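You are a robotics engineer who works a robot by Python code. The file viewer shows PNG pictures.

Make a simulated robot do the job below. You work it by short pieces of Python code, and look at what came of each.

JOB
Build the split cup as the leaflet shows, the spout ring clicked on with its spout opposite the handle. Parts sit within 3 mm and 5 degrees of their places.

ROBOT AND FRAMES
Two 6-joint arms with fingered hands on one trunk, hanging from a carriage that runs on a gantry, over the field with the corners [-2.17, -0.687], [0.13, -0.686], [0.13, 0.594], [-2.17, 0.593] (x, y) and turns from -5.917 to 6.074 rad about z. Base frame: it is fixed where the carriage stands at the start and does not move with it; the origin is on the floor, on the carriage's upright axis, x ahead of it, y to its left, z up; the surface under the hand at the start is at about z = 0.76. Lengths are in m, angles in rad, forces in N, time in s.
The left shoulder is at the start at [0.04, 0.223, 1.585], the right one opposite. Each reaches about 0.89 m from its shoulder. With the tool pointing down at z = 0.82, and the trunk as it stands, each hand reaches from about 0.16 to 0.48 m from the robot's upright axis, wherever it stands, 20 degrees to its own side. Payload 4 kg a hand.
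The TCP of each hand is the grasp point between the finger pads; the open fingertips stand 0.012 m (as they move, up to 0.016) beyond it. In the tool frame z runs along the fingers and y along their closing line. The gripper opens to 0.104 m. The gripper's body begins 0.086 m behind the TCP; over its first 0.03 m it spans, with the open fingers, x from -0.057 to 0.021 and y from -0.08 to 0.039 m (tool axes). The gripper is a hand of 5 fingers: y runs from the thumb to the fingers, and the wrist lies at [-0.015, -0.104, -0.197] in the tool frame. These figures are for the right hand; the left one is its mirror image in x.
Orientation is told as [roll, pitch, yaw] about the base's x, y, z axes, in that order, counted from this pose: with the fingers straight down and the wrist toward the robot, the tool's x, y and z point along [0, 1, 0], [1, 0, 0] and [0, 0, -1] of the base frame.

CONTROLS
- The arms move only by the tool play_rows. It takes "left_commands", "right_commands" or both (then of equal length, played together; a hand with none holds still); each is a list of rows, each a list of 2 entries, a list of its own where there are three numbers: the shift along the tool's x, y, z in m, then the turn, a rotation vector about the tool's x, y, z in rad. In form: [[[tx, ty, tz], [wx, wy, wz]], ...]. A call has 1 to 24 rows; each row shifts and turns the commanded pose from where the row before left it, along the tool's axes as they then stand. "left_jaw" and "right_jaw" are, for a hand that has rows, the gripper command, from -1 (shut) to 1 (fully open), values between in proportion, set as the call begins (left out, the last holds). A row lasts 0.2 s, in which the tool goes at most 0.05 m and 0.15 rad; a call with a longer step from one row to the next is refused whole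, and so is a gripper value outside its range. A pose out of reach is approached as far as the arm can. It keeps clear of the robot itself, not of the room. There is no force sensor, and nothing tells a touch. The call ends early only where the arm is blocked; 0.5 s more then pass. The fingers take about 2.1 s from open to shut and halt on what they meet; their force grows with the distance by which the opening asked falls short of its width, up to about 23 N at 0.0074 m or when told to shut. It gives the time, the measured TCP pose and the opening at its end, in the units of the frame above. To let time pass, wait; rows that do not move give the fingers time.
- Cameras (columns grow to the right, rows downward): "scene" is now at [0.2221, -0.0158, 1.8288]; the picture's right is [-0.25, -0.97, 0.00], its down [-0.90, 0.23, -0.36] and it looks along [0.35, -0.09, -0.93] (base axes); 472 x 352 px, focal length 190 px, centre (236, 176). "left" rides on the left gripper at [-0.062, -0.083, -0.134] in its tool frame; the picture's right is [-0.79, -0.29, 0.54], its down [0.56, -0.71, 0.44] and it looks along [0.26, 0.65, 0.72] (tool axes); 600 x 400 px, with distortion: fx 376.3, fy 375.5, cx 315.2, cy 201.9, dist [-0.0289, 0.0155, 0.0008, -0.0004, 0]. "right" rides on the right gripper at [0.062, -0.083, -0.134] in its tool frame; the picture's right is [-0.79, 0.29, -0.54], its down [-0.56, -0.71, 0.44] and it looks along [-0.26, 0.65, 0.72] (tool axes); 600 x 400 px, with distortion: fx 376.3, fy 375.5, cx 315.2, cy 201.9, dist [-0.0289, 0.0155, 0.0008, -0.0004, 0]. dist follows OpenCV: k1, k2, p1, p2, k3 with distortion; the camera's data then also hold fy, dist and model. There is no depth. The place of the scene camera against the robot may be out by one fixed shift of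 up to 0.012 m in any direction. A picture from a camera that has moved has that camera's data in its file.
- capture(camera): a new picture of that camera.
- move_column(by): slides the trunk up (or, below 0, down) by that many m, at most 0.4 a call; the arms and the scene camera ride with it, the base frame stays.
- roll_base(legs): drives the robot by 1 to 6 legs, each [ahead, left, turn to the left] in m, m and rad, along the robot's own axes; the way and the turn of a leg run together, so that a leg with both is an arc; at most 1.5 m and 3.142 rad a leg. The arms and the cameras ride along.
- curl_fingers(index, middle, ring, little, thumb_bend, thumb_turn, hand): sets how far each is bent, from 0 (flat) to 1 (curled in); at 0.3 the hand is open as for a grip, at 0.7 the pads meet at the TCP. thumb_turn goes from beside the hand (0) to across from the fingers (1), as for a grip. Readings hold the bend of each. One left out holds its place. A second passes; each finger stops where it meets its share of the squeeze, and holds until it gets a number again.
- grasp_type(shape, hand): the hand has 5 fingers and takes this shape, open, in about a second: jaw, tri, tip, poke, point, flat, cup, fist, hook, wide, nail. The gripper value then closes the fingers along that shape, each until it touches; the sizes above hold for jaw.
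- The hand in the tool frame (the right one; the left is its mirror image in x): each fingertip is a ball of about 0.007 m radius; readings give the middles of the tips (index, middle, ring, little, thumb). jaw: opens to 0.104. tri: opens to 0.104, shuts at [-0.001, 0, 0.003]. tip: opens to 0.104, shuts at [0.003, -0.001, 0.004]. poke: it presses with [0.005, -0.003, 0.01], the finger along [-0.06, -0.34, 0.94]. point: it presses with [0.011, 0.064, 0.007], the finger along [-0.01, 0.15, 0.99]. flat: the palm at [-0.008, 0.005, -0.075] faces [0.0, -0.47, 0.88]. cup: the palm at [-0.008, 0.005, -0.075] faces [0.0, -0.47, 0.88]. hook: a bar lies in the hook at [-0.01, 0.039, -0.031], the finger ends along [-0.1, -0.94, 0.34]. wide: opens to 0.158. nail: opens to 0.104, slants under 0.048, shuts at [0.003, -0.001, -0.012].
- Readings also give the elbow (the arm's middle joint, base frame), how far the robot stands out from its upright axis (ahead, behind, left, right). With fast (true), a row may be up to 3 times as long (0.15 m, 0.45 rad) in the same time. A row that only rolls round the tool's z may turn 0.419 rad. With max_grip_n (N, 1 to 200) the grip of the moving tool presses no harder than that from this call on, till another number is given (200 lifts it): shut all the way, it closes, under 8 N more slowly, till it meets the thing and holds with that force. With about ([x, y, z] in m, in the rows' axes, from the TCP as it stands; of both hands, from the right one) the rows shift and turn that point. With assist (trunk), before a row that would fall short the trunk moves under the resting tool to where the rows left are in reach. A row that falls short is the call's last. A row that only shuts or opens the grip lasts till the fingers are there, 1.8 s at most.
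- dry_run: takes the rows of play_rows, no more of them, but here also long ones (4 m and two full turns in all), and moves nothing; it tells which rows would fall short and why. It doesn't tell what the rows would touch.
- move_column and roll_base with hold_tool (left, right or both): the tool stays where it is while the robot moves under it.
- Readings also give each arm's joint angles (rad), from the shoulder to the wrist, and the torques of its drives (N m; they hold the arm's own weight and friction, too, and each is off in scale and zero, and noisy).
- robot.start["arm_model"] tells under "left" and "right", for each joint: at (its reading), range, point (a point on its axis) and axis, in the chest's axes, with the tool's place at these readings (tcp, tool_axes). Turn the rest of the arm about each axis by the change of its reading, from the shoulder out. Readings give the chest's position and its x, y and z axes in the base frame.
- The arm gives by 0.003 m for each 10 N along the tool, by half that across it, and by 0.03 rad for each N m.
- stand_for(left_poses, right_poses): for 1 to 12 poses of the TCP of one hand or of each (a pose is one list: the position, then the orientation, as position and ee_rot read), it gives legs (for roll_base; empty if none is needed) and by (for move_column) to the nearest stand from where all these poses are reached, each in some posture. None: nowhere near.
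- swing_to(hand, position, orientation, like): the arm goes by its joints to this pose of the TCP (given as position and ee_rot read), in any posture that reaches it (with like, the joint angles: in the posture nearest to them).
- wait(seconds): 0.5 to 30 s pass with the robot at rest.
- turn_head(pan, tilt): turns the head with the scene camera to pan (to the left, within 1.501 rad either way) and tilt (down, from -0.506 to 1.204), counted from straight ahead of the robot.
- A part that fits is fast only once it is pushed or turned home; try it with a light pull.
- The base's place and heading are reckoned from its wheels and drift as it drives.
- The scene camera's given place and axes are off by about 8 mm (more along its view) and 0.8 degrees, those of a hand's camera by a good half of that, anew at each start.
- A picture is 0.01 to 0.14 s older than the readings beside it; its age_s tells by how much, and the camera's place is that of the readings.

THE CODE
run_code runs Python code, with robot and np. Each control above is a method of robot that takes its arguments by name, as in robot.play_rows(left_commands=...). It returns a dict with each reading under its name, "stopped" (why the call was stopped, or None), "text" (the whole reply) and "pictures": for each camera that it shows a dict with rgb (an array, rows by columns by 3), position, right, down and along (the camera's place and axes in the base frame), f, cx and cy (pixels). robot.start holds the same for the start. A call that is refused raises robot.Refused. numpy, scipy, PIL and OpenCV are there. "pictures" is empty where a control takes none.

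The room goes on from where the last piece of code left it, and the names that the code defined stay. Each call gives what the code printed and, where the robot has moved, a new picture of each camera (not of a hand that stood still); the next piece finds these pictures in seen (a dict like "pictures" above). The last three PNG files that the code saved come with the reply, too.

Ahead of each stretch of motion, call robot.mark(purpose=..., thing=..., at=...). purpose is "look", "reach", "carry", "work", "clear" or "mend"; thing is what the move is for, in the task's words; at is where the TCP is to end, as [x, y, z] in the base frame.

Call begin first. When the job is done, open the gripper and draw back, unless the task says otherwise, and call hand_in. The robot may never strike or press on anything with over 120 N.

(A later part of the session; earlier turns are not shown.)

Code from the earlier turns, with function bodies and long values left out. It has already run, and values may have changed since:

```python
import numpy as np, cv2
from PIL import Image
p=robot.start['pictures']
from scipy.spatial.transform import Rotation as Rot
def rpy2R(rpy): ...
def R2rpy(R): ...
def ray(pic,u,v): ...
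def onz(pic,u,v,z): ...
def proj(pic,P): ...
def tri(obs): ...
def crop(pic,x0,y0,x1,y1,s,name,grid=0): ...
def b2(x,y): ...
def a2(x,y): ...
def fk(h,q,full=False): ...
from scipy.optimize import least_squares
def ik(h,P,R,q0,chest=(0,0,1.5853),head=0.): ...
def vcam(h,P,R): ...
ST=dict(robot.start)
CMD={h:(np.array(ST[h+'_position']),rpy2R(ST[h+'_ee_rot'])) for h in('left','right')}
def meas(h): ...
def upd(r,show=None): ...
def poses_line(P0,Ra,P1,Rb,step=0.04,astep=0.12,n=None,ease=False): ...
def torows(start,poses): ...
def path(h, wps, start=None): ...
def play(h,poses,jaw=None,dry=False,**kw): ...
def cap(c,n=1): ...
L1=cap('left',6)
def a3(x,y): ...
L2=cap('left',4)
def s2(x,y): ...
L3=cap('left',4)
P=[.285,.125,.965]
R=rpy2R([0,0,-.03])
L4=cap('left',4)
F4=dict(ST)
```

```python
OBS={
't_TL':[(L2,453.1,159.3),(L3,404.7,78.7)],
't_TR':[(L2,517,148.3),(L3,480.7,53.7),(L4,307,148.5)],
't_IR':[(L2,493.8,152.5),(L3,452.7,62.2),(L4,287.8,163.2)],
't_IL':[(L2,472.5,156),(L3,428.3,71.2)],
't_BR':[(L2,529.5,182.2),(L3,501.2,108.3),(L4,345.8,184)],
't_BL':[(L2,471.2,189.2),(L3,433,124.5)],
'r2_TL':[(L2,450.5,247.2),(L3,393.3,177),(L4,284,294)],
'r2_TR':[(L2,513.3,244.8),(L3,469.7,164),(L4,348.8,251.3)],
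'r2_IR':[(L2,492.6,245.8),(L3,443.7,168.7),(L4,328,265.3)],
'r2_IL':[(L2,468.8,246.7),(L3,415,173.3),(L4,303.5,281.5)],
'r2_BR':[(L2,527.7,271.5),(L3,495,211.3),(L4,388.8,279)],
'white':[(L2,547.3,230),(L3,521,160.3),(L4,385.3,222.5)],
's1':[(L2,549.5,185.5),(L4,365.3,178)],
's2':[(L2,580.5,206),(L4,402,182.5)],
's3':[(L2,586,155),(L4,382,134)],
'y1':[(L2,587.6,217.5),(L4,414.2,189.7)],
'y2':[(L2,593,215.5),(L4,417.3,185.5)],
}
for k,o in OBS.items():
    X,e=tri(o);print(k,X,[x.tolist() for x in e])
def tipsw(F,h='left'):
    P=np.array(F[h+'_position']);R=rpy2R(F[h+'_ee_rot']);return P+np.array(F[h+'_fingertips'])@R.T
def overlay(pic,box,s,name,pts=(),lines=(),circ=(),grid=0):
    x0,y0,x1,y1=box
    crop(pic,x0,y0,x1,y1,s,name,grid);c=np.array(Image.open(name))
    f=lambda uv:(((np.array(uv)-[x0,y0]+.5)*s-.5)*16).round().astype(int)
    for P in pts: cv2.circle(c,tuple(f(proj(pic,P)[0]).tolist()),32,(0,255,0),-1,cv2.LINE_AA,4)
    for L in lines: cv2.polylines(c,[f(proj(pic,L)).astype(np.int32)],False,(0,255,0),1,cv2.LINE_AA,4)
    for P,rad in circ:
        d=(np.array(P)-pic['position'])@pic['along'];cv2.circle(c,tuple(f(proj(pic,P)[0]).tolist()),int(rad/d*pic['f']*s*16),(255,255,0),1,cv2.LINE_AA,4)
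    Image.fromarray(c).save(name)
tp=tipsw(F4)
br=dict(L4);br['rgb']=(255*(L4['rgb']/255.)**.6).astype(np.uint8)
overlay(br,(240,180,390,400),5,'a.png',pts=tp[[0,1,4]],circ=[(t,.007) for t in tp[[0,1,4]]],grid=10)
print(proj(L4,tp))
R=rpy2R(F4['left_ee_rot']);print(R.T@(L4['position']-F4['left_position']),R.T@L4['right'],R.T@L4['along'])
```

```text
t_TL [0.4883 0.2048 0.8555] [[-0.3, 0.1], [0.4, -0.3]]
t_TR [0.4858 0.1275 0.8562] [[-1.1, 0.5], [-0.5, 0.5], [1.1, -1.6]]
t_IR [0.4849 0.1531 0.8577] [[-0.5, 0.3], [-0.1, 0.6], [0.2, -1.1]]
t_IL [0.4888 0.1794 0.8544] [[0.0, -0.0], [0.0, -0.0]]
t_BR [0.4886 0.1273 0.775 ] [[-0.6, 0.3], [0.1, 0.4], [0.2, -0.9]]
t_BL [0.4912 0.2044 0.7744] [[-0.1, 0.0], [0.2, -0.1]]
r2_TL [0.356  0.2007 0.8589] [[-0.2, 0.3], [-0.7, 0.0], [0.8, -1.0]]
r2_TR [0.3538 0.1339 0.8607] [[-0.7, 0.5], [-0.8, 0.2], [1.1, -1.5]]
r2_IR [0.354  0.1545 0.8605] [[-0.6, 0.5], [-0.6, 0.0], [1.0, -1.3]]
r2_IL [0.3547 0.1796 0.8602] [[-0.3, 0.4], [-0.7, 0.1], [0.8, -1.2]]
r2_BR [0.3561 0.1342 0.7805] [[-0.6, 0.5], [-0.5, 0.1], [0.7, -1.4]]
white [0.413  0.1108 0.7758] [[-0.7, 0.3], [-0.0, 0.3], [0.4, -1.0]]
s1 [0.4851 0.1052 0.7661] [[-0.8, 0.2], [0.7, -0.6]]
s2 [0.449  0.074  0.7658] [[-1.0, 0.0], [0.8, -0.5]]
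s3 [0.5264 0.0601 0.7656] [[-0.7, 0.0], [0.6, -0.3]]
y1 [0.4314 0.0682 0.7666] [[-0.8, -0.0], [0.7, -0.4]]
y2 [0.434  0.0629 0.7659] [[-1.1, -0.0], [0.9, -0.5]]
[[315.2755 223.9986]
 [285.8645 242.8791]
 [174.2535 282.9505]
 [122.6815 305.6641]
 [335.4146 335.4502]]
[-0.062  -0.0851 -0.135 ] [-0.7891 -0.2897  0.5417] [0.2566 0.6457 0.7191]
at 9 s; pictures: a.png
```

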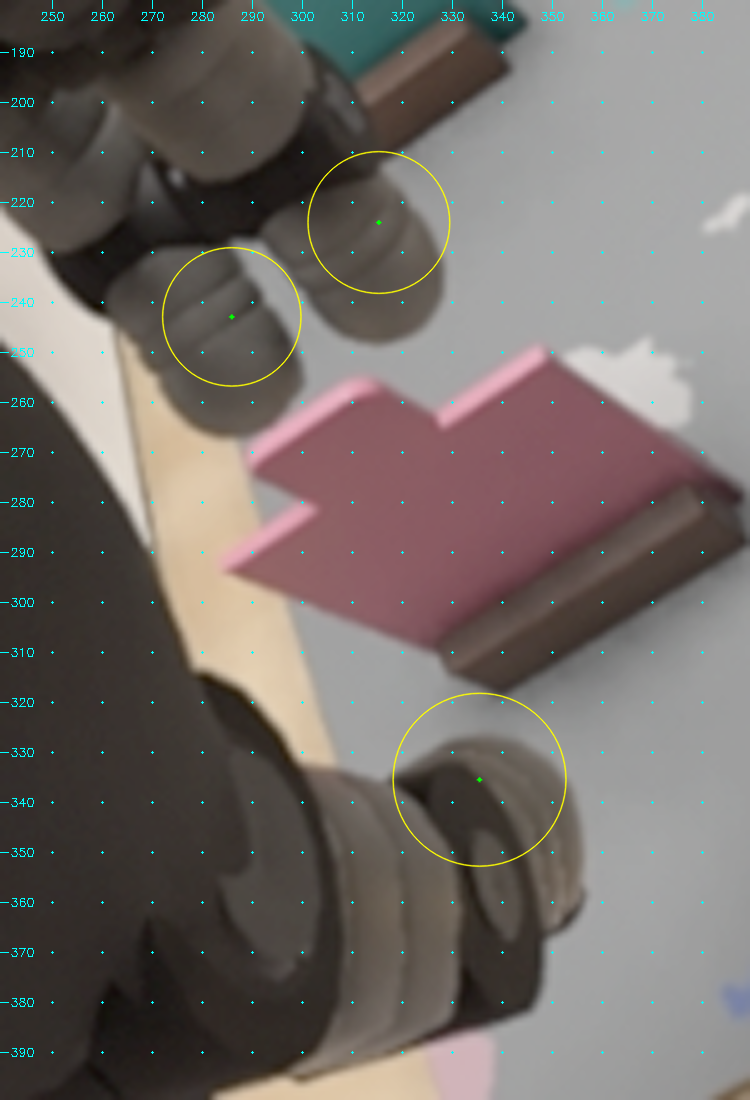

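```python
for L in (L1,L2,L3,L4): print(L['position'],L['right'],L['along'])
for i in range(3):
    r=robot.capture(camera='left');print(r['pictures']['left']['position'],r['pictures']['left']['along'],r.get('left_position'),r.get('left_ee_rot'),r.get('left_fingertips'))
F2=dict(left_position=[0.2128,0.1596,1.1347],left_ee_rot=[0.001,-0.099,0.556],left_fingertips=robot.start['left_fingertips'])
def bright(pic,g=.6):
    b=dict(pic);b['rgb']=(255*(pic['rgb']/255.)**g).astype(np.uint8);return b
tp=tipsw(robot.start)
overlay(bright(p['left']),(200,140,330,250),9,'a.png',pts=tp[:3],circ=[(t,.007) for t in tp[:3]],grid=10)
print(proj(p['left'],tp))
```

```text
[0.163  0.2832 1.261 ] [ 0.2135 -0.7939 -0.5694] [ 0.4747  0.5936 -0.6498]
[0.1607 0.0579 1.26  ] [ 0.2192 -0.7927 -0.5688] [ 0.4714  0.5964 -0.6496]
[0.1638 0.0583 1.1051] [ 0.2188 -0.7931 -0.5685] [ 0.4712  0.596  -0.6502]
[0.1976 0.0653 1.1003] [-0.3143 -0.7805 -0.5404] [ 0.6543  0.2343 -0.719 ]
[0.1976 0.0653 1.1003] [ 0.6543  0.2343 -0.719 ] None None None
[0.1976 0.0653 1.1003] [ 0.6543  0.2343 -0.719 ] None None None
[0.1976 0.0653 1.1003] [ 0.6543  0.2343 -0.719 ] None None None
[[305.4138 177.9319]
 [277.988  199.0372]
 [245.3386 216.6608]
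 [190.421  233.7756]
 [371.8378 414.9126]]
at 9 s; pictures: a.png
```

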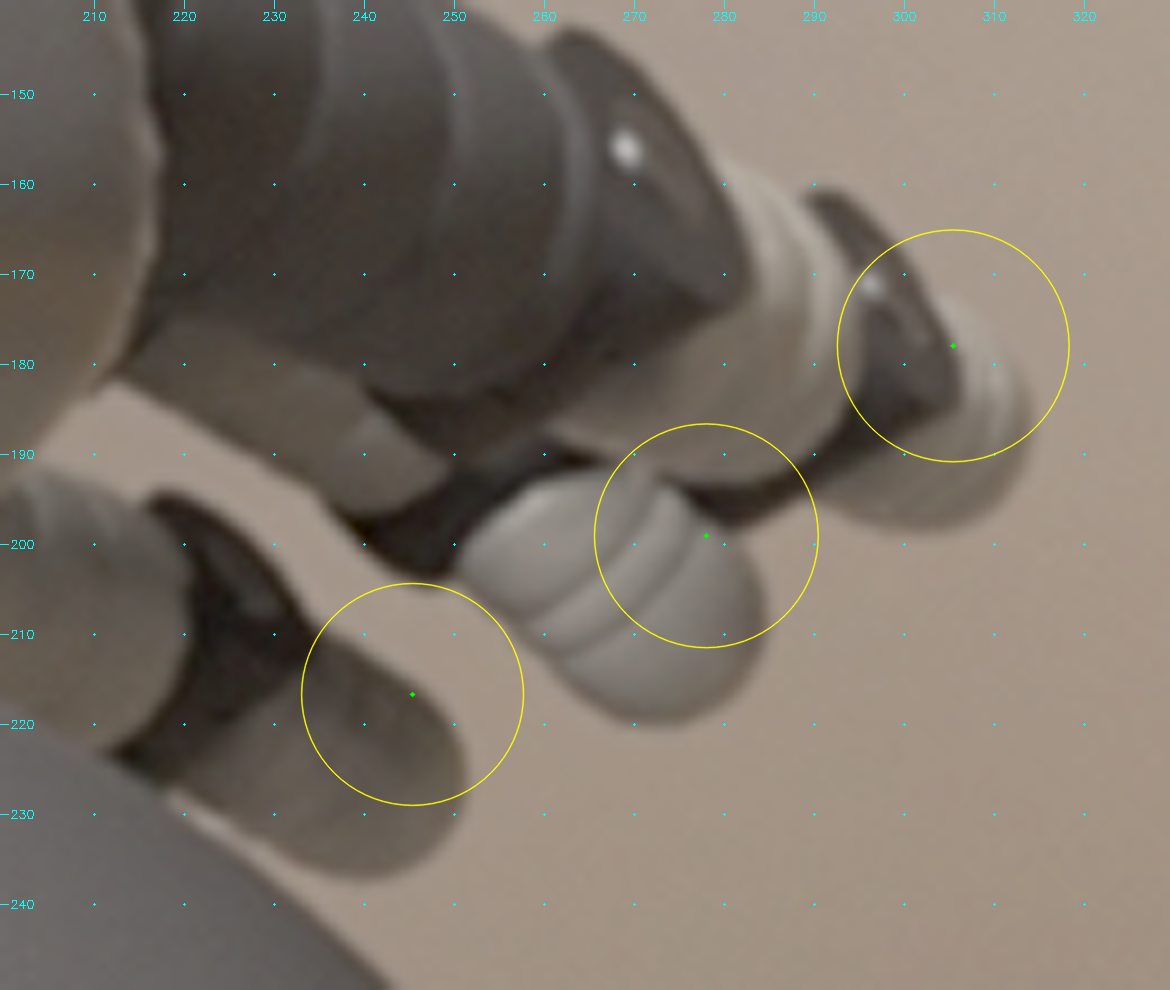

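```python
def Rc_of(pic): 
    M=np.stack([pic['right'],pic['down'],pic['along']],1);u,_,vt=np.linalg.svd(M);return u@vt
VW={}
def addview(n,pic,P,rpy,cmd=None):
    VW[n]=dict(pic=pic,P=np.array(P,float),R=rpy2R(rpy),cmd=cmd)
addview('L1',L1,[0.2144,0.3875,1.1338],[0,-.102,.55]);addview('L0',p['left'],robot.start['left_position'],robot.start['left_ee_rot'])
addview('L2',L2,F2['left_position'],F2['left_ee_rot']);addview('L3',L3,[0.213,0.1609,0.9808],[0.001,-0.099,0.556]);addview('L4',L4,F4['left_position'],F4['left_ee_rot'],CMD['left'])
Rn=Rot.from_matrix([v['R'].T@Rc_of(v['pic']) for v in VW.values()]).mean().as_matrix()
pn=np.array([-.062,-.083,-.134])
print([ (v['R'].T@(v['pic']['position']-v['P'])).round(4) for v in VW.values()])
Kl=np.array([[376.3,0,315.2],[0,375.5,201.9],[0,0,1]]);Dl=np.array([-0.0289,0.0155,0.0008,-0.0004,0])
def pcam(c):
    c=np.atleast_2d(c);x=c[:,0]/c[:,2];y=c[:,1]/c[:,2];r2=x*x+y*y;k=1+Dl[0]*r2+Dl[1]*r2*r2
    xd=x*k+2*Dl[2]*x*y+Dl[3]*(r2+2*x*x);yd=y*k+Dl[2]*(r2+2*y*y)+2*Dl[3]*x*y
    return np.stack([376.3*xd+315.2,375.5*yd+201.9],1)
name_of={id(L2):'L2',id(L3):'L3',id(L4):'L4'}
PO={k:[(name_of[id(o[0])],o[1],o[2]) for o in v] for k,v in OBS.items()}
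ft0=np.array(robot.start['left_fingertips']);ft4=np.array(F4['left_fingertips'])
FT=[(ft0[0],301.7,186.3,1.2),(ft0[1],272.5,208.2,1.2),(ft0[2],239.3,225.2,1.2),(ft4[0],314.5,234.5,1.2),(ft4[1],286,253,1.2),(ft4[4],338,345,3)]
FLAT=['white','s1','s2','s3','y1','y2']
def rv(x): return Rot.from_rotvec(x).as_matrix()
def mkpic(pic,Pc,Rc):
    o=dict(pic);o['position']=Pc;o['right'],o['down'],o['along']=Rc.T;return o
HE=dict(p=pn.copy(),R=Rn.copy())
def BA(verbose=True):
    global HE,PT
    vs=sorted({o[0] for v in PO.values() for o in v});ks=list(PO)
    X0=np.array([tri([(VW[n].get('cal',VW[n]['pic']),u,v) for n,u,v in PO[k]])[0] for k in ks])
    def unpack(x):
        ph=pn+x[:3];Rh=Rn@rv(x[3:6]);V={}
        for i,n in enumerate(vs):
            d=x[7+6*i:13+6*i];V[n]=(VW[n]['P']+d[:3],rv(d[3:])@VW[n]['R'],d)
        return ph,Rh,V,X0+x[7+6*len(vs):].reshape(-1,3)
    def f(x):
        ph,Rh,V,X=unpack(x);r=[x[:3]/.003,x[3:6]/.006]
        for n,(P,R,d) in V.items():
            r+=[d[:3]/.0007,d[3:]/.0013,(P+R@pn-VW[n]['pic']['position'])/.0014,Rot.from_matrix(R@Rn@Rc_of(VW[n]['pic']).T).as_rotvec()/.002]
            if VW[n]['cmd'] is not None: r+=[(P-VW[n]['cmd'][0])/.001]
        for t,u,v,s in FT: r.append((pcam((t-ph)@Rh)[0]-[u,v])/s)
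        for j,k in enumerate(ks):
            if k in FLAT: r.append([(X[j,2]-.765-x[6])/.0002])
            for n,u,v in PO[k]:
                P,R,_=V[n];r.append((pcam((R.T@(X[j]-P)-ph)@Rh)[0]-[u,v])/.35)
        return np.concatenate(r)
    s=least_squares(f,np.zeros(7+6*len(vs)+3*len(ks)),x_scale=1e-3,loss='soft_l1',f_scale=2)
    ph,Rh,V,X=unpack(s.x);HE=dict(p=ph,R=Rh);PT=dict(zip(ks,X))
    for n,(P,R,d) in V.items():
        VW[n]['cal']=mkpic(VW[n]['pic'],P+R@ph,R@Rh);VW[n]['Pt']=P;VW[n]['Rt']=R
    if verbose:
        C=np.linalg.inv(s.jac.T@s.jac)
        print('mount d',s.x[:6],'sd',np.sqrt(np.diag(C))[:7],'matz',.765+s.x[6],'rms',np.sqrt(np.mean(s.fun**2)))
        for n in vs: print(n,V[n][2])
        print('tips',[(pcam((t-ph)@Rh)[0]-[u,v]).round(1).tolist() for t,u,v,_ in FT])
        for k in ks: print(k,PT[k],[ (proj(VW[n]['cal'],PT[k])[0]-[u,v]).round(1).tolist() for n,u,v in PO[k]])
BA()
```

```text
[array([-0.0621, -0.0849, -0.1366]), array([-0.0604, -0.0851, -0.1352]), array([-0.0587, -0.0851, -0.1344]), array([-0.061 , -0.0832, -0.1332]), array([-0.062 , -0.0851, -0.135 ])]
mount d [-0.0024  0.0036  0.0007 -0.0019 -0.0033  0.0047] sd [0.0011 0.0011 0.0011 0.0042 0.0035 0.0037 0.0039] matz 0.7717979876816741 rms 0.5017970569001053
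L2 [-0.0007  0.001   0.0001  0.0003 -0.0006  0.0003]
L3 [ 0.0001  0.     -0.0002 -0.0006 -0.0006 -0.0002]
L4 [-0.0003 -0.0001  0.     -0.      0.0002  0.0001]
tips [[-0.5, 0.3], [0.9, -0.4], [1.0, 0.5], [0.3, -0.9], [-1.1, -0.2], [-2.4, 5.3]]
t_TL [0.4937 0.2058 0.8537] [[-0.2, 0.1], [0.2, -0.1]]
t_TR [0.491  0.1275 0.8546] [[-0.3, 0.1], [-0.2, 0.0], [0.5, -0.4]]
t_IR [0.4902 0.1532 0.8561] [[0.2, -0.0], [0.2, 0.2], [-0.4, 0.0]]
t_IL [0.4941 0.1802 0.8525] [[0.2, -0.1], [-0.1, 0.1]]
t_BR [0.4937 0.1279 0.7731] [[0.0, -0.0], [0.2, -0.1], [-0.2, 0.2]]
t_BL [0.4968 0.206  0.7716] [[-0.1, 0.0], [0.0, -0.0]]
r2_TL [0.3636 0.2028 0.8543] [[0.0, -0.1], [0.0, -0.1], [0.0, 0.1]]
r2_TR [0.361  0.1349 0.8563] [[-0.0, 0.1], [-0.2, 0.1], [0.2, -0.2]]
r2_IR [0.3614 0.1559 0.8558] [[-0.1, 0.0], [0.0, -0.1], [0.1, -0.0]]
r2_IL [0.3622 0.1814 0.8555] [[0.1, -0.0], [-0.0, 0.1], [-0.0, -0.0]]
r2_BR [0.3639 0.136  0.7733] [[-0.1, 0.1], [-0.0, -0.0], [0.1, -0.1]]
white [0.4194 0.1117 0.7718] [[0.0, -0.1], [0.1, -0.1], [-0.1, 0.2]]
s1 [0.4847 0.1048 0.7718] [[0.1, 0.1], [-0.1, -0.0]]
s2 [0.4489 0.0742 0.7718] [[-0.0, 0.0], [0.0, -0.0]]
s3 [0.5244 0.0605 0.7718] [[0.1, 0.0], [-0.1, 0.0]]
y1 [0.4322 0.0685 0.7718] [[0.1, -0.1], [-0.1, 0.1]]
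y2 [0.4342 0.0633 0.7718] [[-0.1, -0.1], [0.1, -0.0]]
at 9 s; pictures: none, as the robot has not moved
```

```python
P=[.494,.1665,.903];R=rpy2R([0,0,-.035])
robot.mark(purpose='reach',thing='teal divider',at=P)
r=play('left',path('left',[([.46,.162,.93],R,.04),(P,R,.025)]),jaw=-.45)
def look(n,k=4,h='left'):
    pic=cap(h,k);addview(n,pic,ST[h+'_position'],ST[h+'_ee_rot'],CMD[h]);VW[n]['F']=dict(ST)
    v=VW[n];P=(v['P']*2+CMD[h][0])/3
    v['Pt'],v['Rt']=P,v['R'];v['cal']=mkpic(pic,P+v['R']@HE['p'],v['R']@HE['R']);return v['cal']
C5=look('L5')
print(ST['left_fingertips'])
overlay(bright(C5),(240,160,520,400),5,'a.png',pts=list(PT.values()),circ=[(t,.007) for t in tipsw(ST)[[0,1,4]]],grid=10)
```

```text
left t 11.0 pos [0.4918, 0.1647, 0.901] rot [-0.001, 0.001, -0.034] w 0.0298 q [0.028, 0.349, 0.0, 1.611, 0.368, -0.993, -0.031] tau [8.36, 5.67, -0.52, 8.46, -1.01, 0.88, -0.09] chest [-0.0005, -0.2272, 1.4296]
cmd-meas mm [2.2 1.8 2. ] rot [ 0.001 -0.001 -0.001]
[[-0.0072, 0.0217, 0.0043], [0.0096, 0.0216, 0.0041], [0.026, -0.007, -0.0548], [0.0418, -0.0095, -0.0618], [-0.0004, -0.0224, 0.004]]
at 11 s; pictures: scene, left, a.png
```

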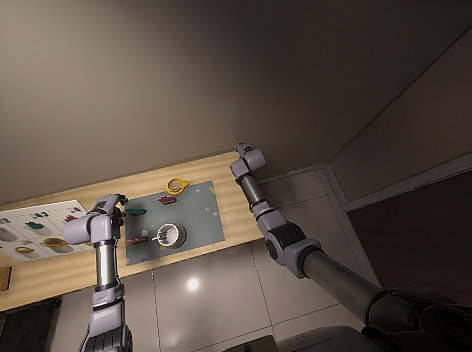

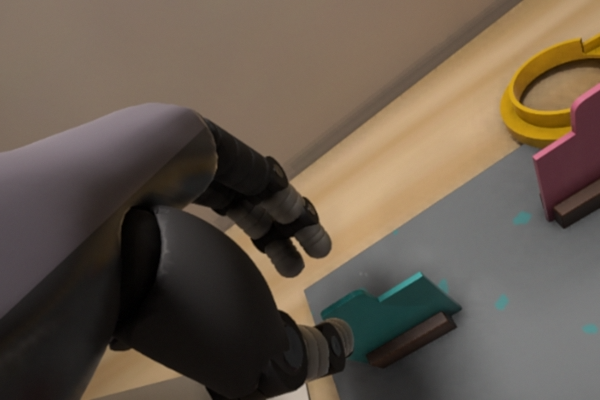

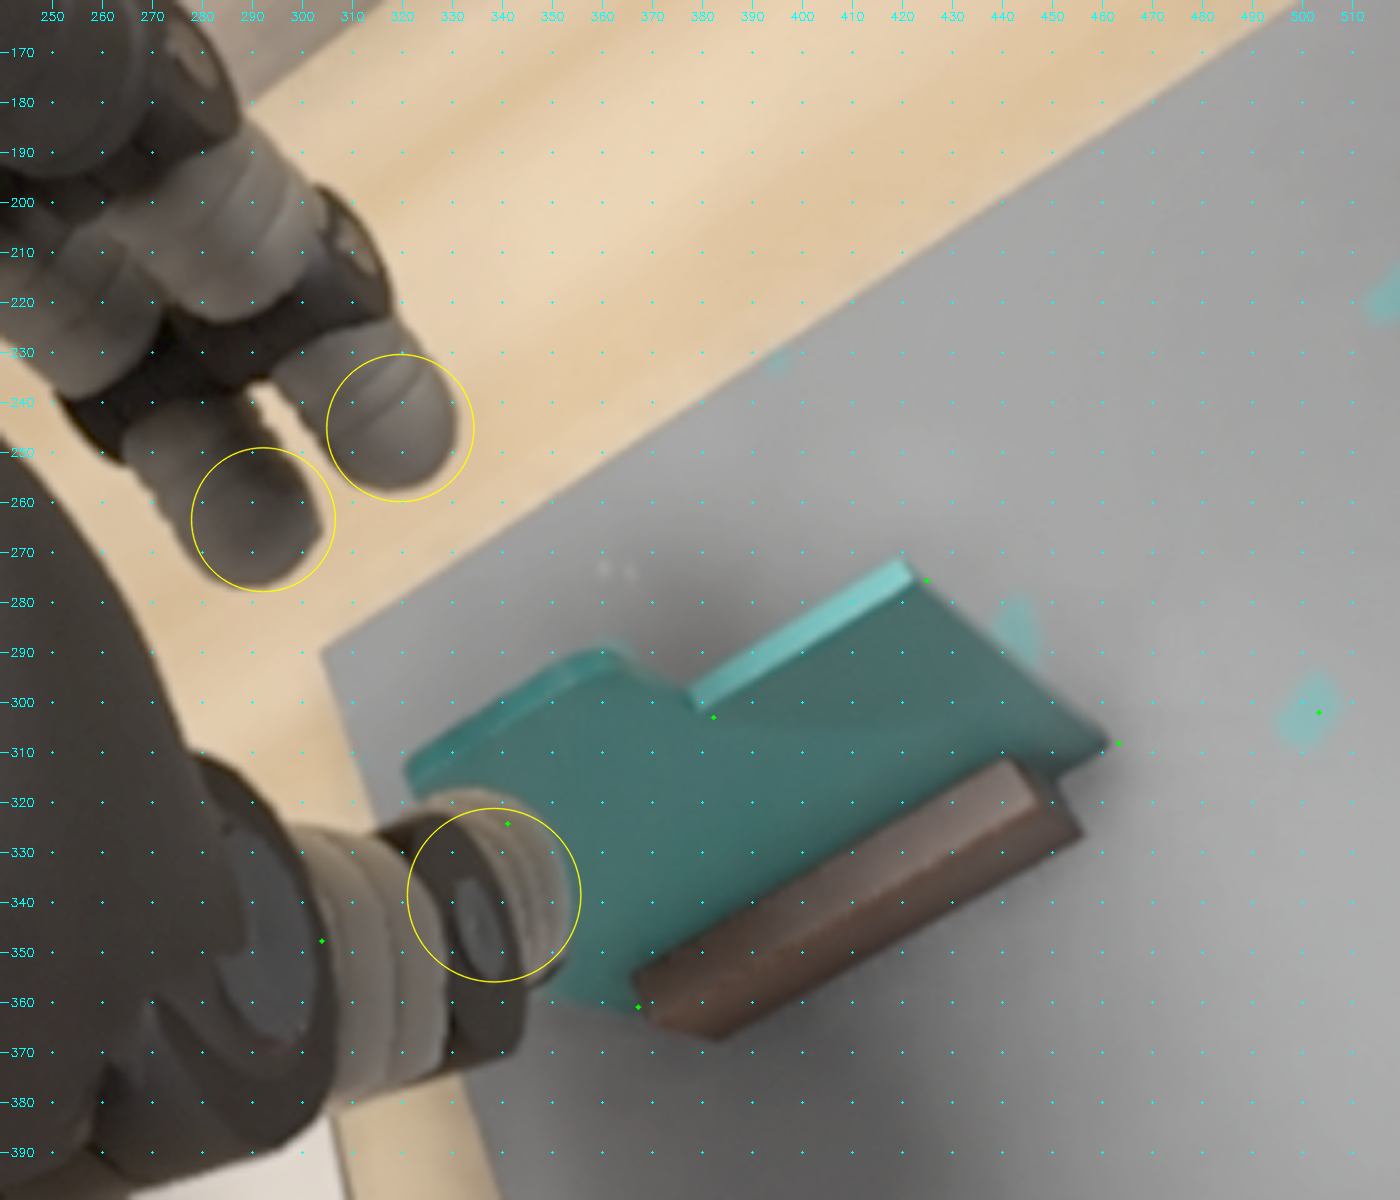

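```python
def blob(pic,u,v,r=9):
    im=pic['rgb'].astype(float)
    for _ in range(3):
        x0,y0=int(round(u))-r,int(round(v))-r
        w=im[max(y0,0):y0+2*r+1,max(x0,0):x0+2*r+1]
        ch=w/w.sum(2,keepdims=True)
        bg=np.median(np.concatenate([ch[0],ch[-1],ch[:,0],ch[:,-1]]),0)
        d=cv2.GaussianBlur(np.linalg.norm(ch-bg,axis=2),(0,0),.8);d=np.clip(d-d.max()*.35,0,None)
        yy,xx=np.mgrid[:d.shape[0],:d.shape[1]]
        u,v=max(x0,0)+(d*xx).sum()/d.sum(),max(y0,0)+(d*yy).sum()/d.sum()
    return round(u,2),round(v,2)
for k in('s1','s2','s3'):
    PO[k]=[(n,*blob(VW[n]['pic'],u,v)) for n,u,v in PO[k] if n!='L5']
    u,v=proj(C5,PT[k])[0];PO[k].append(('L5',*blob(C5,u,v,11)));print(k,PO[k])
    u,v=proj(VW['L3']['cal'],PT[k])[0];PO[k].append(('L3',*blob(L3,u,v)));print(u,v,PO[k][-1])
PO['t_TR'].append(('L5',422.5,274.5));PO['t_IR'].append(('L5',379.3,301.8));PO['t_BR'].append(('L5',461.5,308.3))
PO['matc']=[('L2',454.2,151.2),('L5',303.5,290)];FLAT.append('matc')
ft5=np.array(ST['left_fingertips']);FT+=[(ft5[0],317.7,244,1.2),(ft5[1],289.5,263,1.2)]
crop(bright(C5,.8),480,20,600,240,6,'a.png',grid=10)
BA()
```

```text
s1 [('L2', np.float64(549.65), np.float64(185.6)), ('L4', np.float64(365.33), np.float64(177.82)), ('L5', np.float64(501.39), np.float64(302.06))]
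525.4565080378359 109.3506784495545 ('L3', np.float64(525.48), np.float64(109.25))
s2 [('L2', np.float64(580.33), np.float64(206.06)), ('L4', np.float64(401.89), np.float64(182.5)), ('L5', np.float64(589.93), np.float64(328.49))]
562.8548259593482 128.13673227829474 ('L3', np.float64(562.45), np.float64(128.15))
s3 [('L2', np.float64(586.31), np.float64(155.02)), ('L4', np.float64(389.66), np.float64(124.83)), ('L5', np.float64(521.76), np.float64(217.86))]
570.9920903872273 69.57045393845357 ('L3', np.float64(571.05), np.float64(69.5))
mount d [-0.0024  0.0043  0.001  -0.0038 -0.0037  0.0032] sd [0.0008 0.001  0.0011 0.0027 0.0025 0.0027 0.0018] matz 0.7699554670027569 rms 2.461966972919479
L2 [-0.0006  0.0011  0.0003  0.0003 -0.0007  0.0003]
L3 [-0.     -0.0001 -0.0003 -0.0006 -0.0004 -0.0005]
L4 [-0.0002  0.0001 -0.0002  0.0003  0.0005  0.0007]
L5 [ 0.0005  0.0003  0.0007 -0.0004 -0.0009 -0.0002]
tips [[-0.4, 0.2], [0.9, -0.5], [0.9, 0.4], [0.4, -0.8], [-1.2, -0.1], [-2.5, 6.0], [-0.3, 0.3], [0.5, -0.3]]
t_TL [0.4951 0.2071 0.8519] [[-0.2, 0.1], [0.2, -0.1]]
t_TR [0.4933 0.1285 0.8521] [[-0.1, -0.1], [-0.0, 0.1], [0.7, -0.7], [-0.2, 0.2]]
t_IR [0.4929 0.1548 0.8533] [[0.0, -0.2], [0.1, 0.3], [-0.4, -0.0], [0.1, -0.0]]
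t_IL [0.4956 0.1815 0.8507] [[0.2, -0.1], [-0.2, 0.1]]
t_BR [0.4949 0.1289 0.7712] [[0.0, 0.1], [0.1, -0.1], [-0.1, 0.1], [0.0, -0.0]]
t_BL [0.4983 0.2074 0.7692] [[-0.0, 0.0], [0.0, -0.0]]
r2_TL [0.3645 0.2039 0.8525] [[-0.0, -0.1], [0.0, -0.1], [0.1, 0.1]]
r2_TR [0.3621 0.1358 0.8543] [[-0.0, 0.1], [-0.2, 0.1], [0.2, -0.2]]
r2_IR [0.3625 0.1568 0.8539] [[-0.1, 0.1], [0.0, -0.1], [0.1, -0.0]]
r2_IL [0.3632 0.1824 0.8536] [[0.0, -0.0], [-0.0, 0.0], [-0.0, -0.0]]
r2_BR [0.3651 0.1369 0.7707] [[-0.1, 0.1], [-0.1, -0.0], [0.2, -0.1]]
white [0.4204 0.1125 0.77  ] [[0.1, -0.0], [0.0, -0.1], [-0.1, 0.1]]
s1 [0.4859 0.1056 0.77  ] [[0.1, 0.0], [-0.0, -0.0], [-0.0, -0.0], [-0.0, 0.1]]
s2 [0.4501 0.0751 0.77  ] [[-0.0, 0.0], [0.0, -0.0], [-0.0, -0.0], [0.0, 0.0]]
s3 [0.5261 0.061  0.7699] [[0.1, -0.1], [-7.6, 8.8], [0.3, -0.2], [0.2, -0.1]]
y1 [0.4334 0.0693 0.77  ] [[0.1, -0.0], [-0.1, 0.1]]
y2 [0.4355 0.064  0.77  ] [[-0.2, -0.0], [0.2, -0.1]]
matc [0.577  0.2356 0.77  ] [[0.1, 0.1], [-0.1, -0.0]]
at 11 s; pictures: a.png
```

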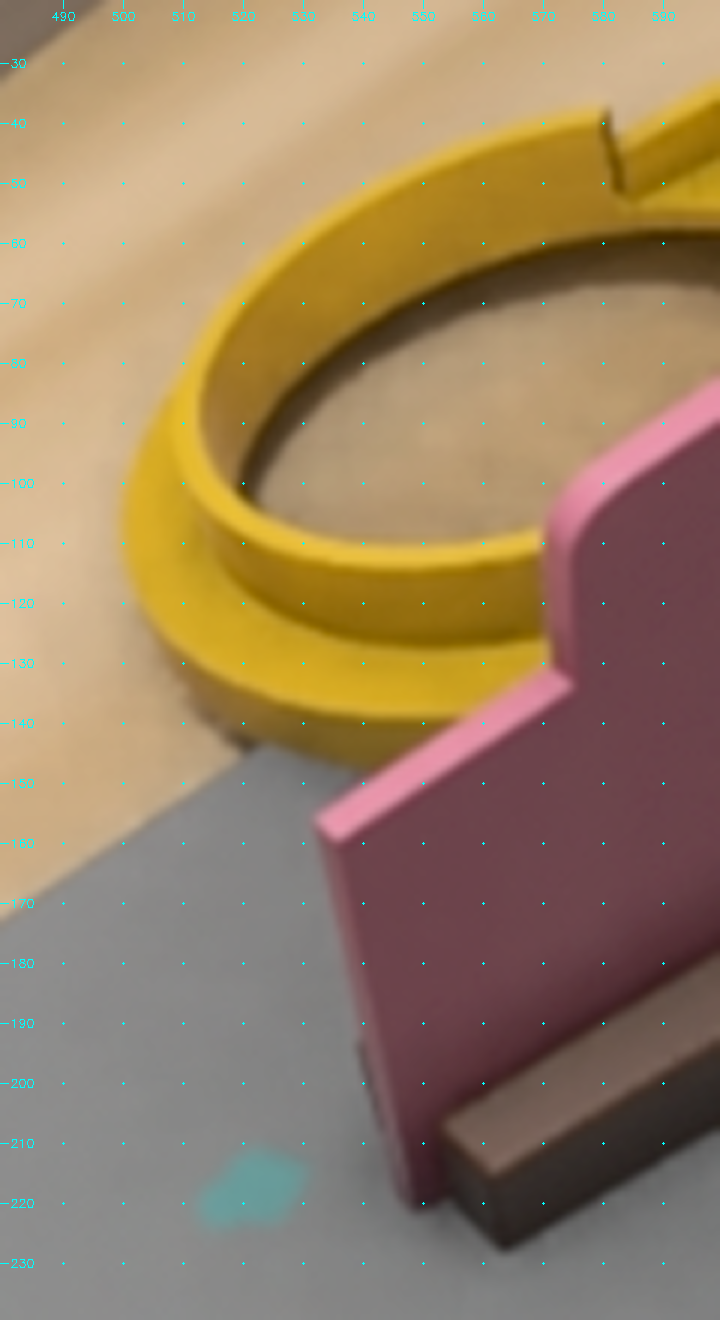

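```python
PO['s3'][1]=('L4',381.8,134.0)
PO['r1_TL']=[('L4',362.3,89.2),('L5',535.3,160)];PO['r1_IL']=[('L4',379,76),('L5',575,133.7)];PO['r1_BL']=[('L4',393,133),('L5',549,221.3)]
BA()
def onplane(pic,u,v,P0,n):
    d=ray(pic,u,v);o=pic['position'];return o+d*((np.array(P0)-o)@n)/(d@n)
def planeof(ks):
    X=np.array([PT[k] for k in ks]);c=X.mean(0);return c,np.linalg.svd(X-c)[2][2]
c,n=planeof(['t_TL','t_TR','t_IR','t_IL','t_BR','t_BL']);print(c,n)
C3=VW['L3']['cal'];C5=VW['L5']['cal'];C4=VW['L4']['cal']
print('tabtop',onplane(C3,433,50.5,c,n),onplane(C5,340,304,c,n))
print('back TR',onz(C5,419.3,271,PT['t_TR'][2]),'front',onz(C5,422.5,274.5,PT['t_TR'][2]))
print('r1 back',onz(C5,531.8,156.2,PT['r1_TL'][2]),PT['r1_TL'])
c,n=planeof(['r2_TL','r2_TR','r2_IR','r2_IL','r2_BR']);print(c,n,onplane(C3,420,156.7,c,n))
```

```text
mount d [-0.0026  0.0041  0.0009 -0.0037 -0.0041  0.0034] sd [0.0008 0.0009 0.0011 0.0026 0.0024 0.0027 0.0017] matz 0.7701039865540038 rms 0.5160394676485525
L2 [-0.0006  0.001   0.0003  0.0003 -0.0007  0.0004]
L3 [ 0.     -0.     -0.0003 -0.0005 -0.0004 -0.0003]
L4 [-0.0003  0.0001 -0.0002  0.0001  0.0004  0.0003]
L5 [ 0.0005  0.0004  0.0007 -0.0002 -0.0009 -0.    ]
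tips [[-0.5, 0.2], [0.9, -0.5], [0.9, 0.4], [0.3, -0.8], [-1.2, -0.1], [-2.6, 5.9], [-0.4, 0.3], [0.5, -0.4]]
t_TL [0.495  0.2071 0.8521] [[-0.2, 0.1], [0.2, -0.1]]
t_TR [0.4932 0.1284 0.8523] [[-0.1, -0.1], [0.0, 0.0], [0.7, -0.6], [-0.2, 0.2]]
t_IR [0.4927 0.1547 0.8535] [[0.0, -0.2], [0.1, 0.2], [-0.4, 0.0], [0.1, -0.0]]
t_IL [0.4955 0.1815 0.8509] [[0.2, -0.1], [-0.2, 0.1]]
t_BR [0.4948 0.1289 0.7714] [[0.0, 0.0], [0.1, -0.1], [-0.2, 0.2], [0.0, -0.0]]
t_BL [0.4982 0.2074 0.7694] [[-0.0, 0.0], [0.0, -0.0]]
r2_TL [0.3644 0.2039 0.8527] [[-0.0, -0.1], [0.0, -0.1], [0.1, 0.1]]
r2_TR [0.362  0.1357 0.8545] [[-0.0, 0.1], [-0.2, 0.1], [0.2, -0.2]]
r2_IR [0.3624 0.1568 0.8541] [[-0.1, 0.1], [0.0, -0.1], [0.1, -0.0]]
r2_IL [0.3631 0.1823 0.8538] [[0.1, -0.0], [-0.0, 0.0], [-0.0, -0.0]]
r2_BR [0.365  0.1369 0.7709] [[-0.1, 0.1], [-0.1, -0.0], [0.1, -0.1]]
white [0.4203 0.1124 0.7701] [[0.1, -0.0], [0.1, -0.1], [-0.1, 0.2]]
s1 [0.4858 0.1056 0.7701] [[0.1, 0.0], [-0.1, 0.0], [-0.0, -0.0], [0.0, 0.0]]
s2 [0.45   0.0751 0.7701] [[-0.0, 0.0], [-0.0, 0.0], [-0.0, -0.0], [0.1, 0.0]]
s3 [0.5259 0.0613 0.7701] [[-0.1, -0.0], [0.1, -0.1], [0.0, 0.0], [-0.1, -0.0]]
y1 [0.4333 0.0692 0.7701] [[0.2, -0.0], [-0.1, 0.1]]
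y2 [0.4354 0.0639 0.7701] [[-0.1, -0.0], [0.1, -0.1]]
matc [0.5769 0.2356 0.7701] [[0.1, 0.1], [-0.1, -0.0]]
r1_TL [0.5119 0.0508 0.8519] [[-0.1, 0.3], [0.1, -0.2]]
r1_IL [0.5114 0.03   0.8525] [[0.0, -0.2], [-0.0, 0.1]]
r1_BL [0.5127 0.0509 0.7735] [[-0.1, 0.2], [0.1, -0.1]]
[0.4949 0.168  0.8249] [-0.9989  0.0362 -0.0296]
tabtop [0.4934 0.1671 0.8746] [0.4934 0.1674 0.8741]
back TR [0.4957 0.1287 0.8523] front [0.4932 0.1283 0.8523]
r1 back [0.5147 0.0506 0.8519] [0.5119 0.0508 0.8519]
[0.3634 0.1631 0.8372] [-0.9987  0.0331 -0.0374] [0.3621 0.1686 0.8758]
at 11 s; pictures: none, as the robot has not moved
```

```python
P=[.4962,.1672,.869];R=rpy2R([0,0,-.034])
robot.mark(purpose='reach',thing='teal divider',at=P)
r=play('left',path('left',[(P,R,.012)]))
C6=look('L6')
overlay(bright(C6),(240,160,520,400),5,'a.png',pts=list(PT.values()),circ=[(t,.007) for t in tipsw(ST)[[0,1,4]]],grid=10)
print(tipsw(ST)[[0,1,4]])
```

```text
left t 12.0 pos [0.4951, 0.1665, 0.868] rot [-0.001, -0.001, -0.034] w 0.0298 q [0.047, 0.319, 0.0, 1.494, 0.368, -0.901, -0.08] tau [8.8, 5.63, -0.46, 8.43, -0.98, 0.86, -0.14] chest [-0.0005, -0.2273, 1.4296]
cmd-meas mm [1.1 0.7 1. ] rot [0.001 0.001 0.   ]
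[[0.5165 0.1586 0.8637]
 [0.517  0.1754 0.8639]
 [0.4727 0.1669 0.864 ]]
at 12 s; pictures: scene, left, a.png
```

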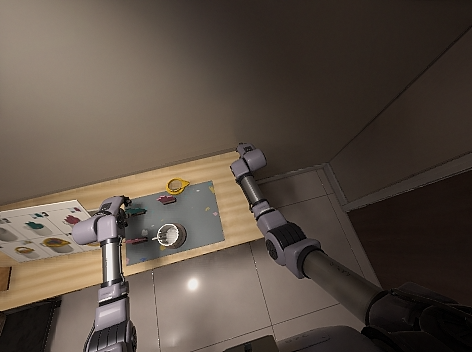

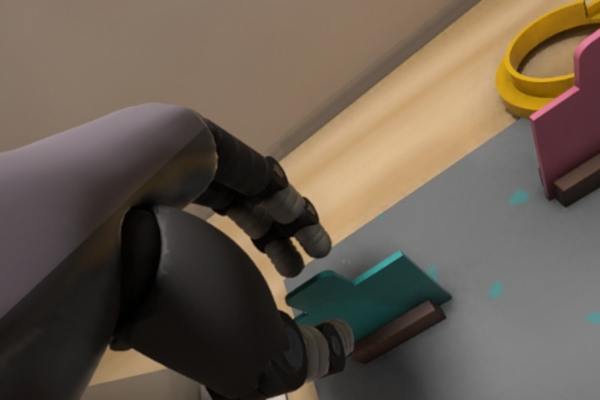

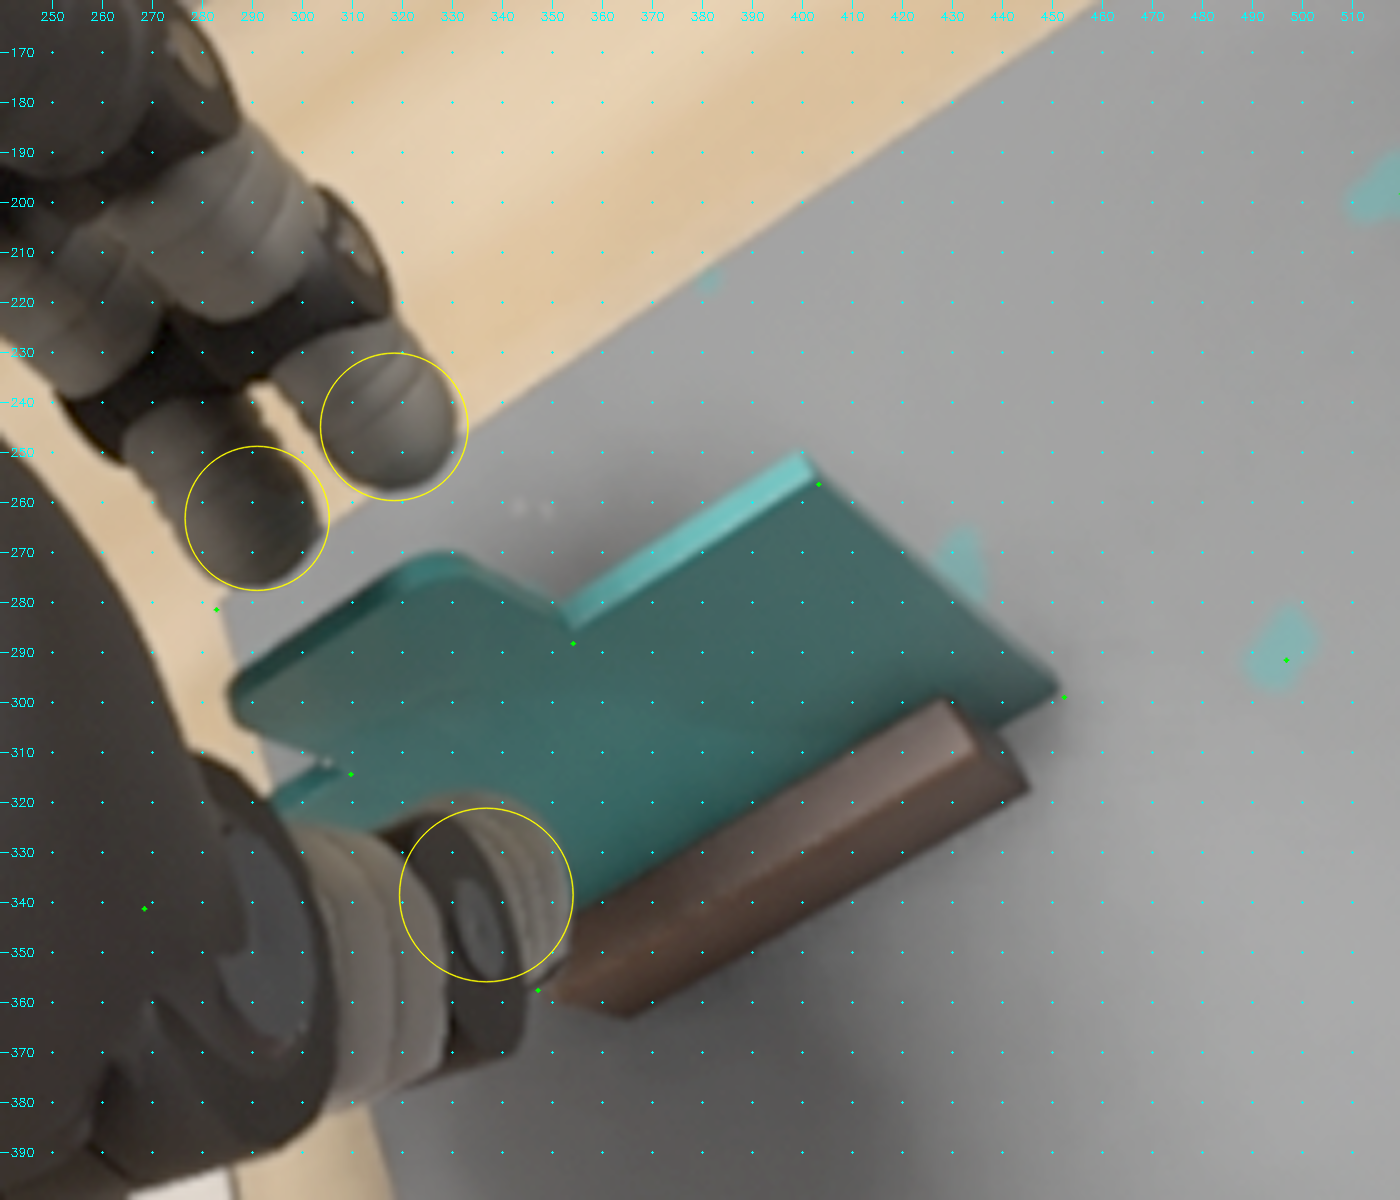

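```python
for k,(u,v) in dict(t_TR=(402.5,254.7),t_IR=(354,286),t_BR=(451.8,297.3),t_IL=(308.5,313)).items(): PO[k].append(('L6',u,v))
for k in('s1','s3'): PO[k].append(('L6',*blob(C6,*proj(C6,PT[k])[0],11)))
robot.mark(purpose='reach',thing='teal divider',at=list(CMD['left'][0]))
r=play('left',[CMD['left']],jaw=-1,max_grip_n=12)
C7=look('L7')
print(ST['left_fingertips'],ST['left_bend'])
overlay(bright(C7),(240,160,520,400),5,'a.png',pts=list(PT.values()),circ=[(t,.007) for t in tipsw(ST)[[0,1,4]]],grid=10)
```

```text
left t 14.0 pos [0.4954, 0.1663, 0.8681] rot [0.001, -0.001, -0.033] w 0.0 q [0.047, 0.319, 0.0, 1.494, 0.367, -0.901, -0.082] tau [8.37, 5.72, -0.54, 8.13, -0.96, 0.64, -0.14] chest [-0.0004, -0.2273, 1.4296]
cmd-meas mm [0.8 0.9 0.9] rot [-0.001  0.001 -0.001]
[[-0.0059, 0.0055, 0.003], [0.0093, 0.0036, 0.0035], [0.0258, -0.0075, -0.0573], [0.0425, -0.0101, -0.0637], [0.0, -0.0091, 0.0017]] [0.71, 0.71, 0.97, 0.98, 0.68, 1.0]
at 14 s; pictures: scene, left, a.png
```

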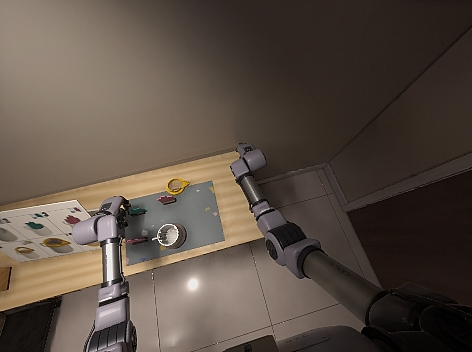

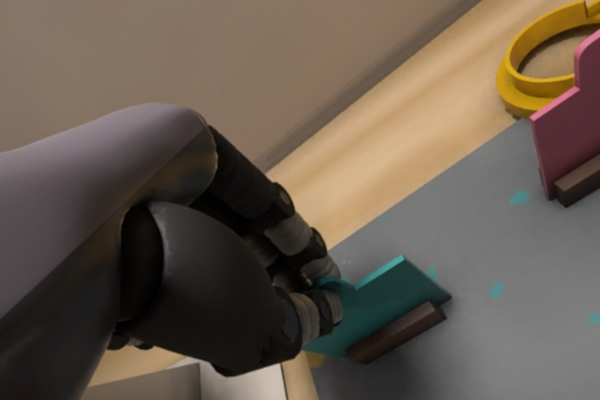

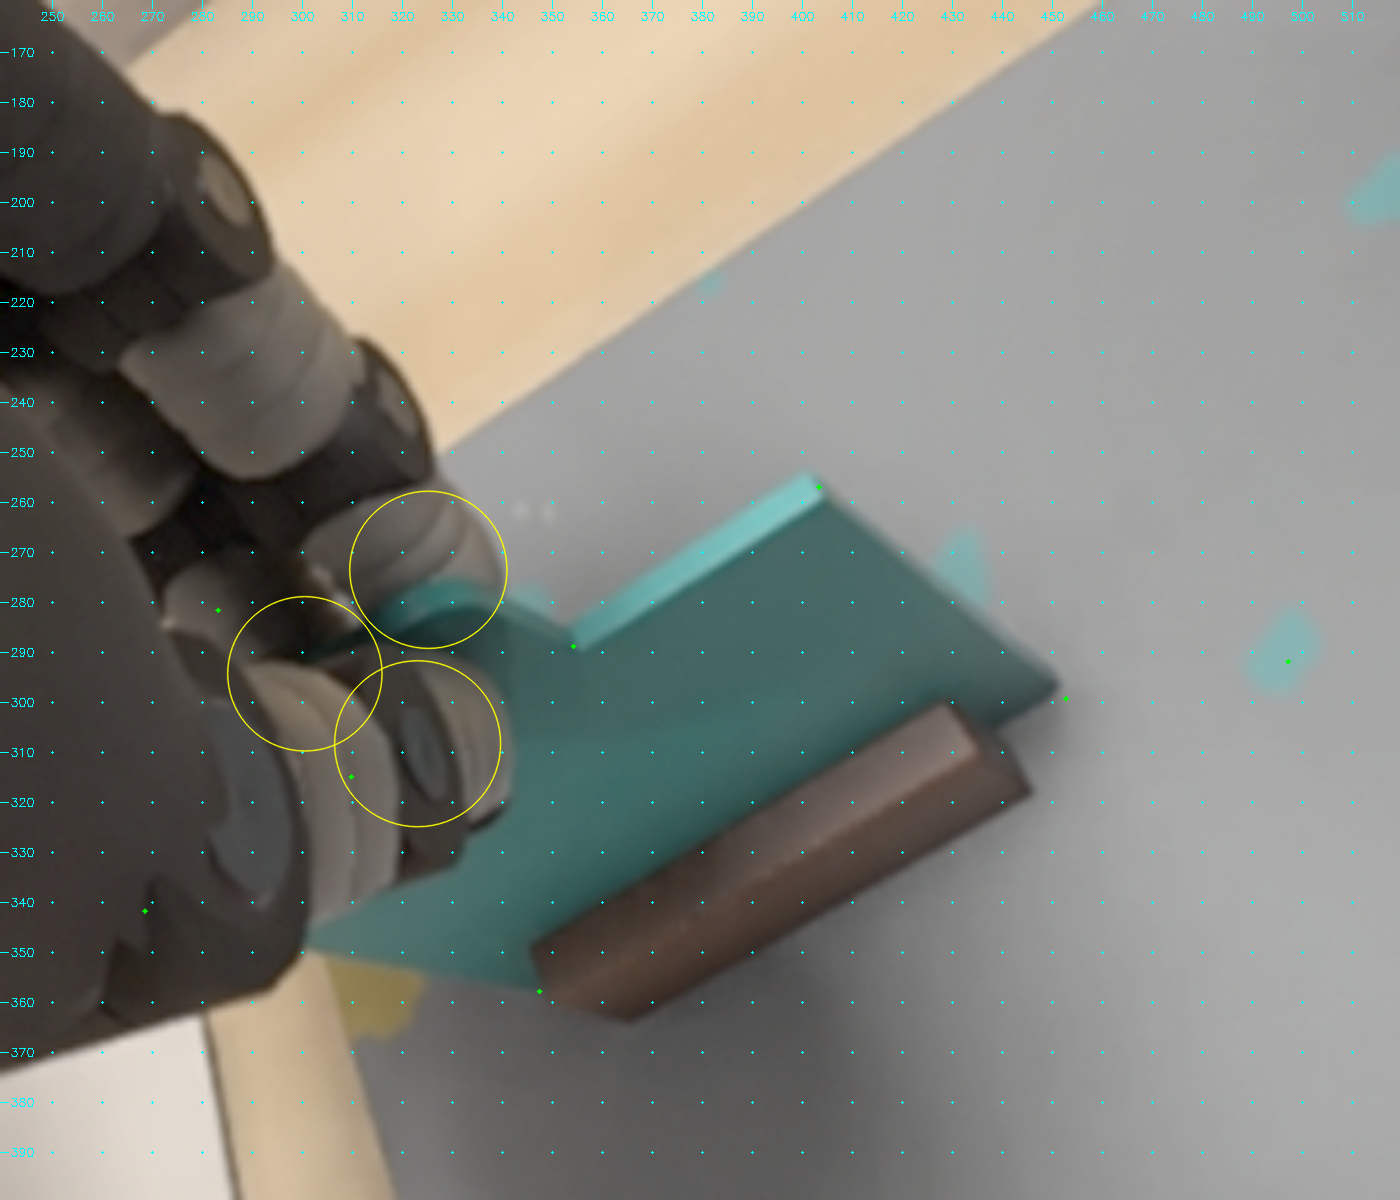

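```python
BA(False);print(HE['p']-pn)
C3=VW['L3']['cal'];C4=VW['L4']['cal'];C2=VW['L2']['cal']
crop(L3,520,100,600,260,8,'a.png',grid=10)
def a4(x,y): return (400+x/6-.5,80+y/6-.5)
rimo=[a4(*q) for q in [(620,229),(800,272),(920,365),(970,520),(915,690),(760,835),(500,897),(300,850),(190,740),(153,600),(215,440),(400,280)]]
def circfit(X):
    A=np.c_[2*X[:,:2],np.ones(len(X))];s=np.linalg.lstsq(A,(X[:,:2]**2).sum(1),rcond=None)[0];r=np.sqrt(s[2]+s[0]**2+s[1]**2)
    return s[:2],r,(np.linalg.norm(X[:,:2]-s[:2],axis=1)-r).std()
for z in(.85,.855,.86,.865,.87):
    c,r_,e=circfit(np.array([onz(C4,*q,z) for q in rimo]));print(z,c,r_,e, 'L3 rim dist',np.linalg.norm(onz(C3,579.5,152,z)[:2]-c))
```

```text
[-0.0025  0.004   0.001 ]
0.85 [0.3548 0.0185] 0.044964456336289066 0.00032711705034400016 L3 rim dist 0.04448376509123852
0.855 [0.3517 0.0194] 0.04405853267048315 0.0003205264429722864 L3 rim dist 0.043435133679772704
0.86 [0.3487 0.0203] 0.04315260900467512 0.00031393583560055657 L3 rim dist 0.04239463270442129
0.865 [0.3456 0.0212] 0.04224668533886706 0.00030734522822882976 L3 rim dist 0.04136287574362002
0.87 [0.3426 0.0221] 0.041340761673062935 0.0003007546208571084 L3 rim dist 0.04034053371855167
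at 14 s; pictures: a.png
```

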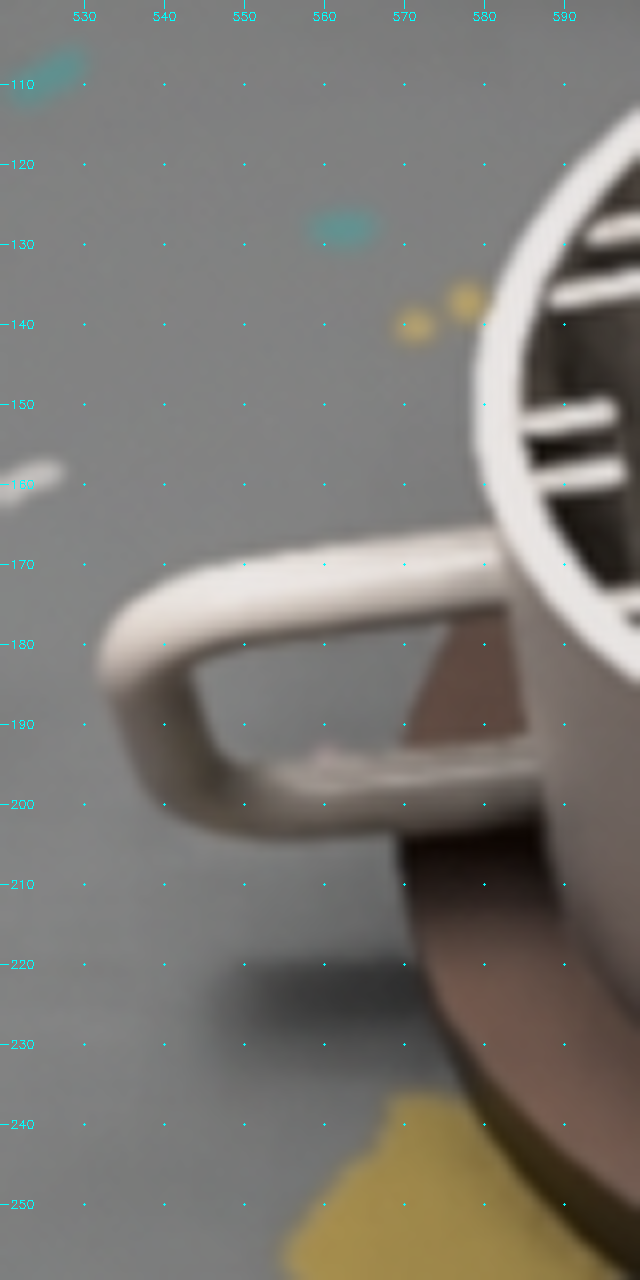

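```python
P0,Ra=CMD['left']
P=[.349,.02,.988];R=rpy2R([0,0,-.02])
print(ik('left',P,R,ST['left_joint angles'],ST['chest position']))
robot.mark(purpose='carry',thing='teal divider',at=P)
ps=path('left',[(P0+[0,0,.024],Ra,.008),(P0+[-.002,-.002,.05],Ra,.026),(P0+[-.02,-.022,.088],Ra,.048),([.43,.105,.985],R,.04),([.365,.035,.99],R,.035),(P,R,.012)])
r=play('left',ps)
C8=look('L8')
print(ST['left_fingertips'],ST['left_bend'])
crop(bright(C8,.8),290,190,550,400,5.5,'a.png',grid=10)
```

```text
(array([-0.342 , -0.1335,  0.    ,  2.3144, -0.0634, -1.3243, -0.112 ]), np.float64(1.308329363398603e-10))
left t 17.1 pos [0.3496, 0.0192, 0.9866] rot [0.001, -0.001, -0.021] w 0.0 q [-0.339, -0.145, 0.0, 2.307, -0.068, -1.319, -0.127] tau [1.68, -1.29, -0.56, 8.53, -0.75, 0.69, -0.11] chest [-0.0004, -0.2272, 1.4296]
cmd-meas mm [-0.6  0.8  1.4] rot [-0.001  0.001  0.001]
[[-0.0062, 0.0056, 0.0038], [0.0102, 0.0032, 0.0038], [0.0274, -0.0041, -0.0649], [0.043, -0.0068, -0.0702], [0.001, -0.0086, 0.0032]] [0.71, 0.71, 1.0, 1.0, 0.68, 1.0]
at 17 s; pictures: scene, left, a.png
```

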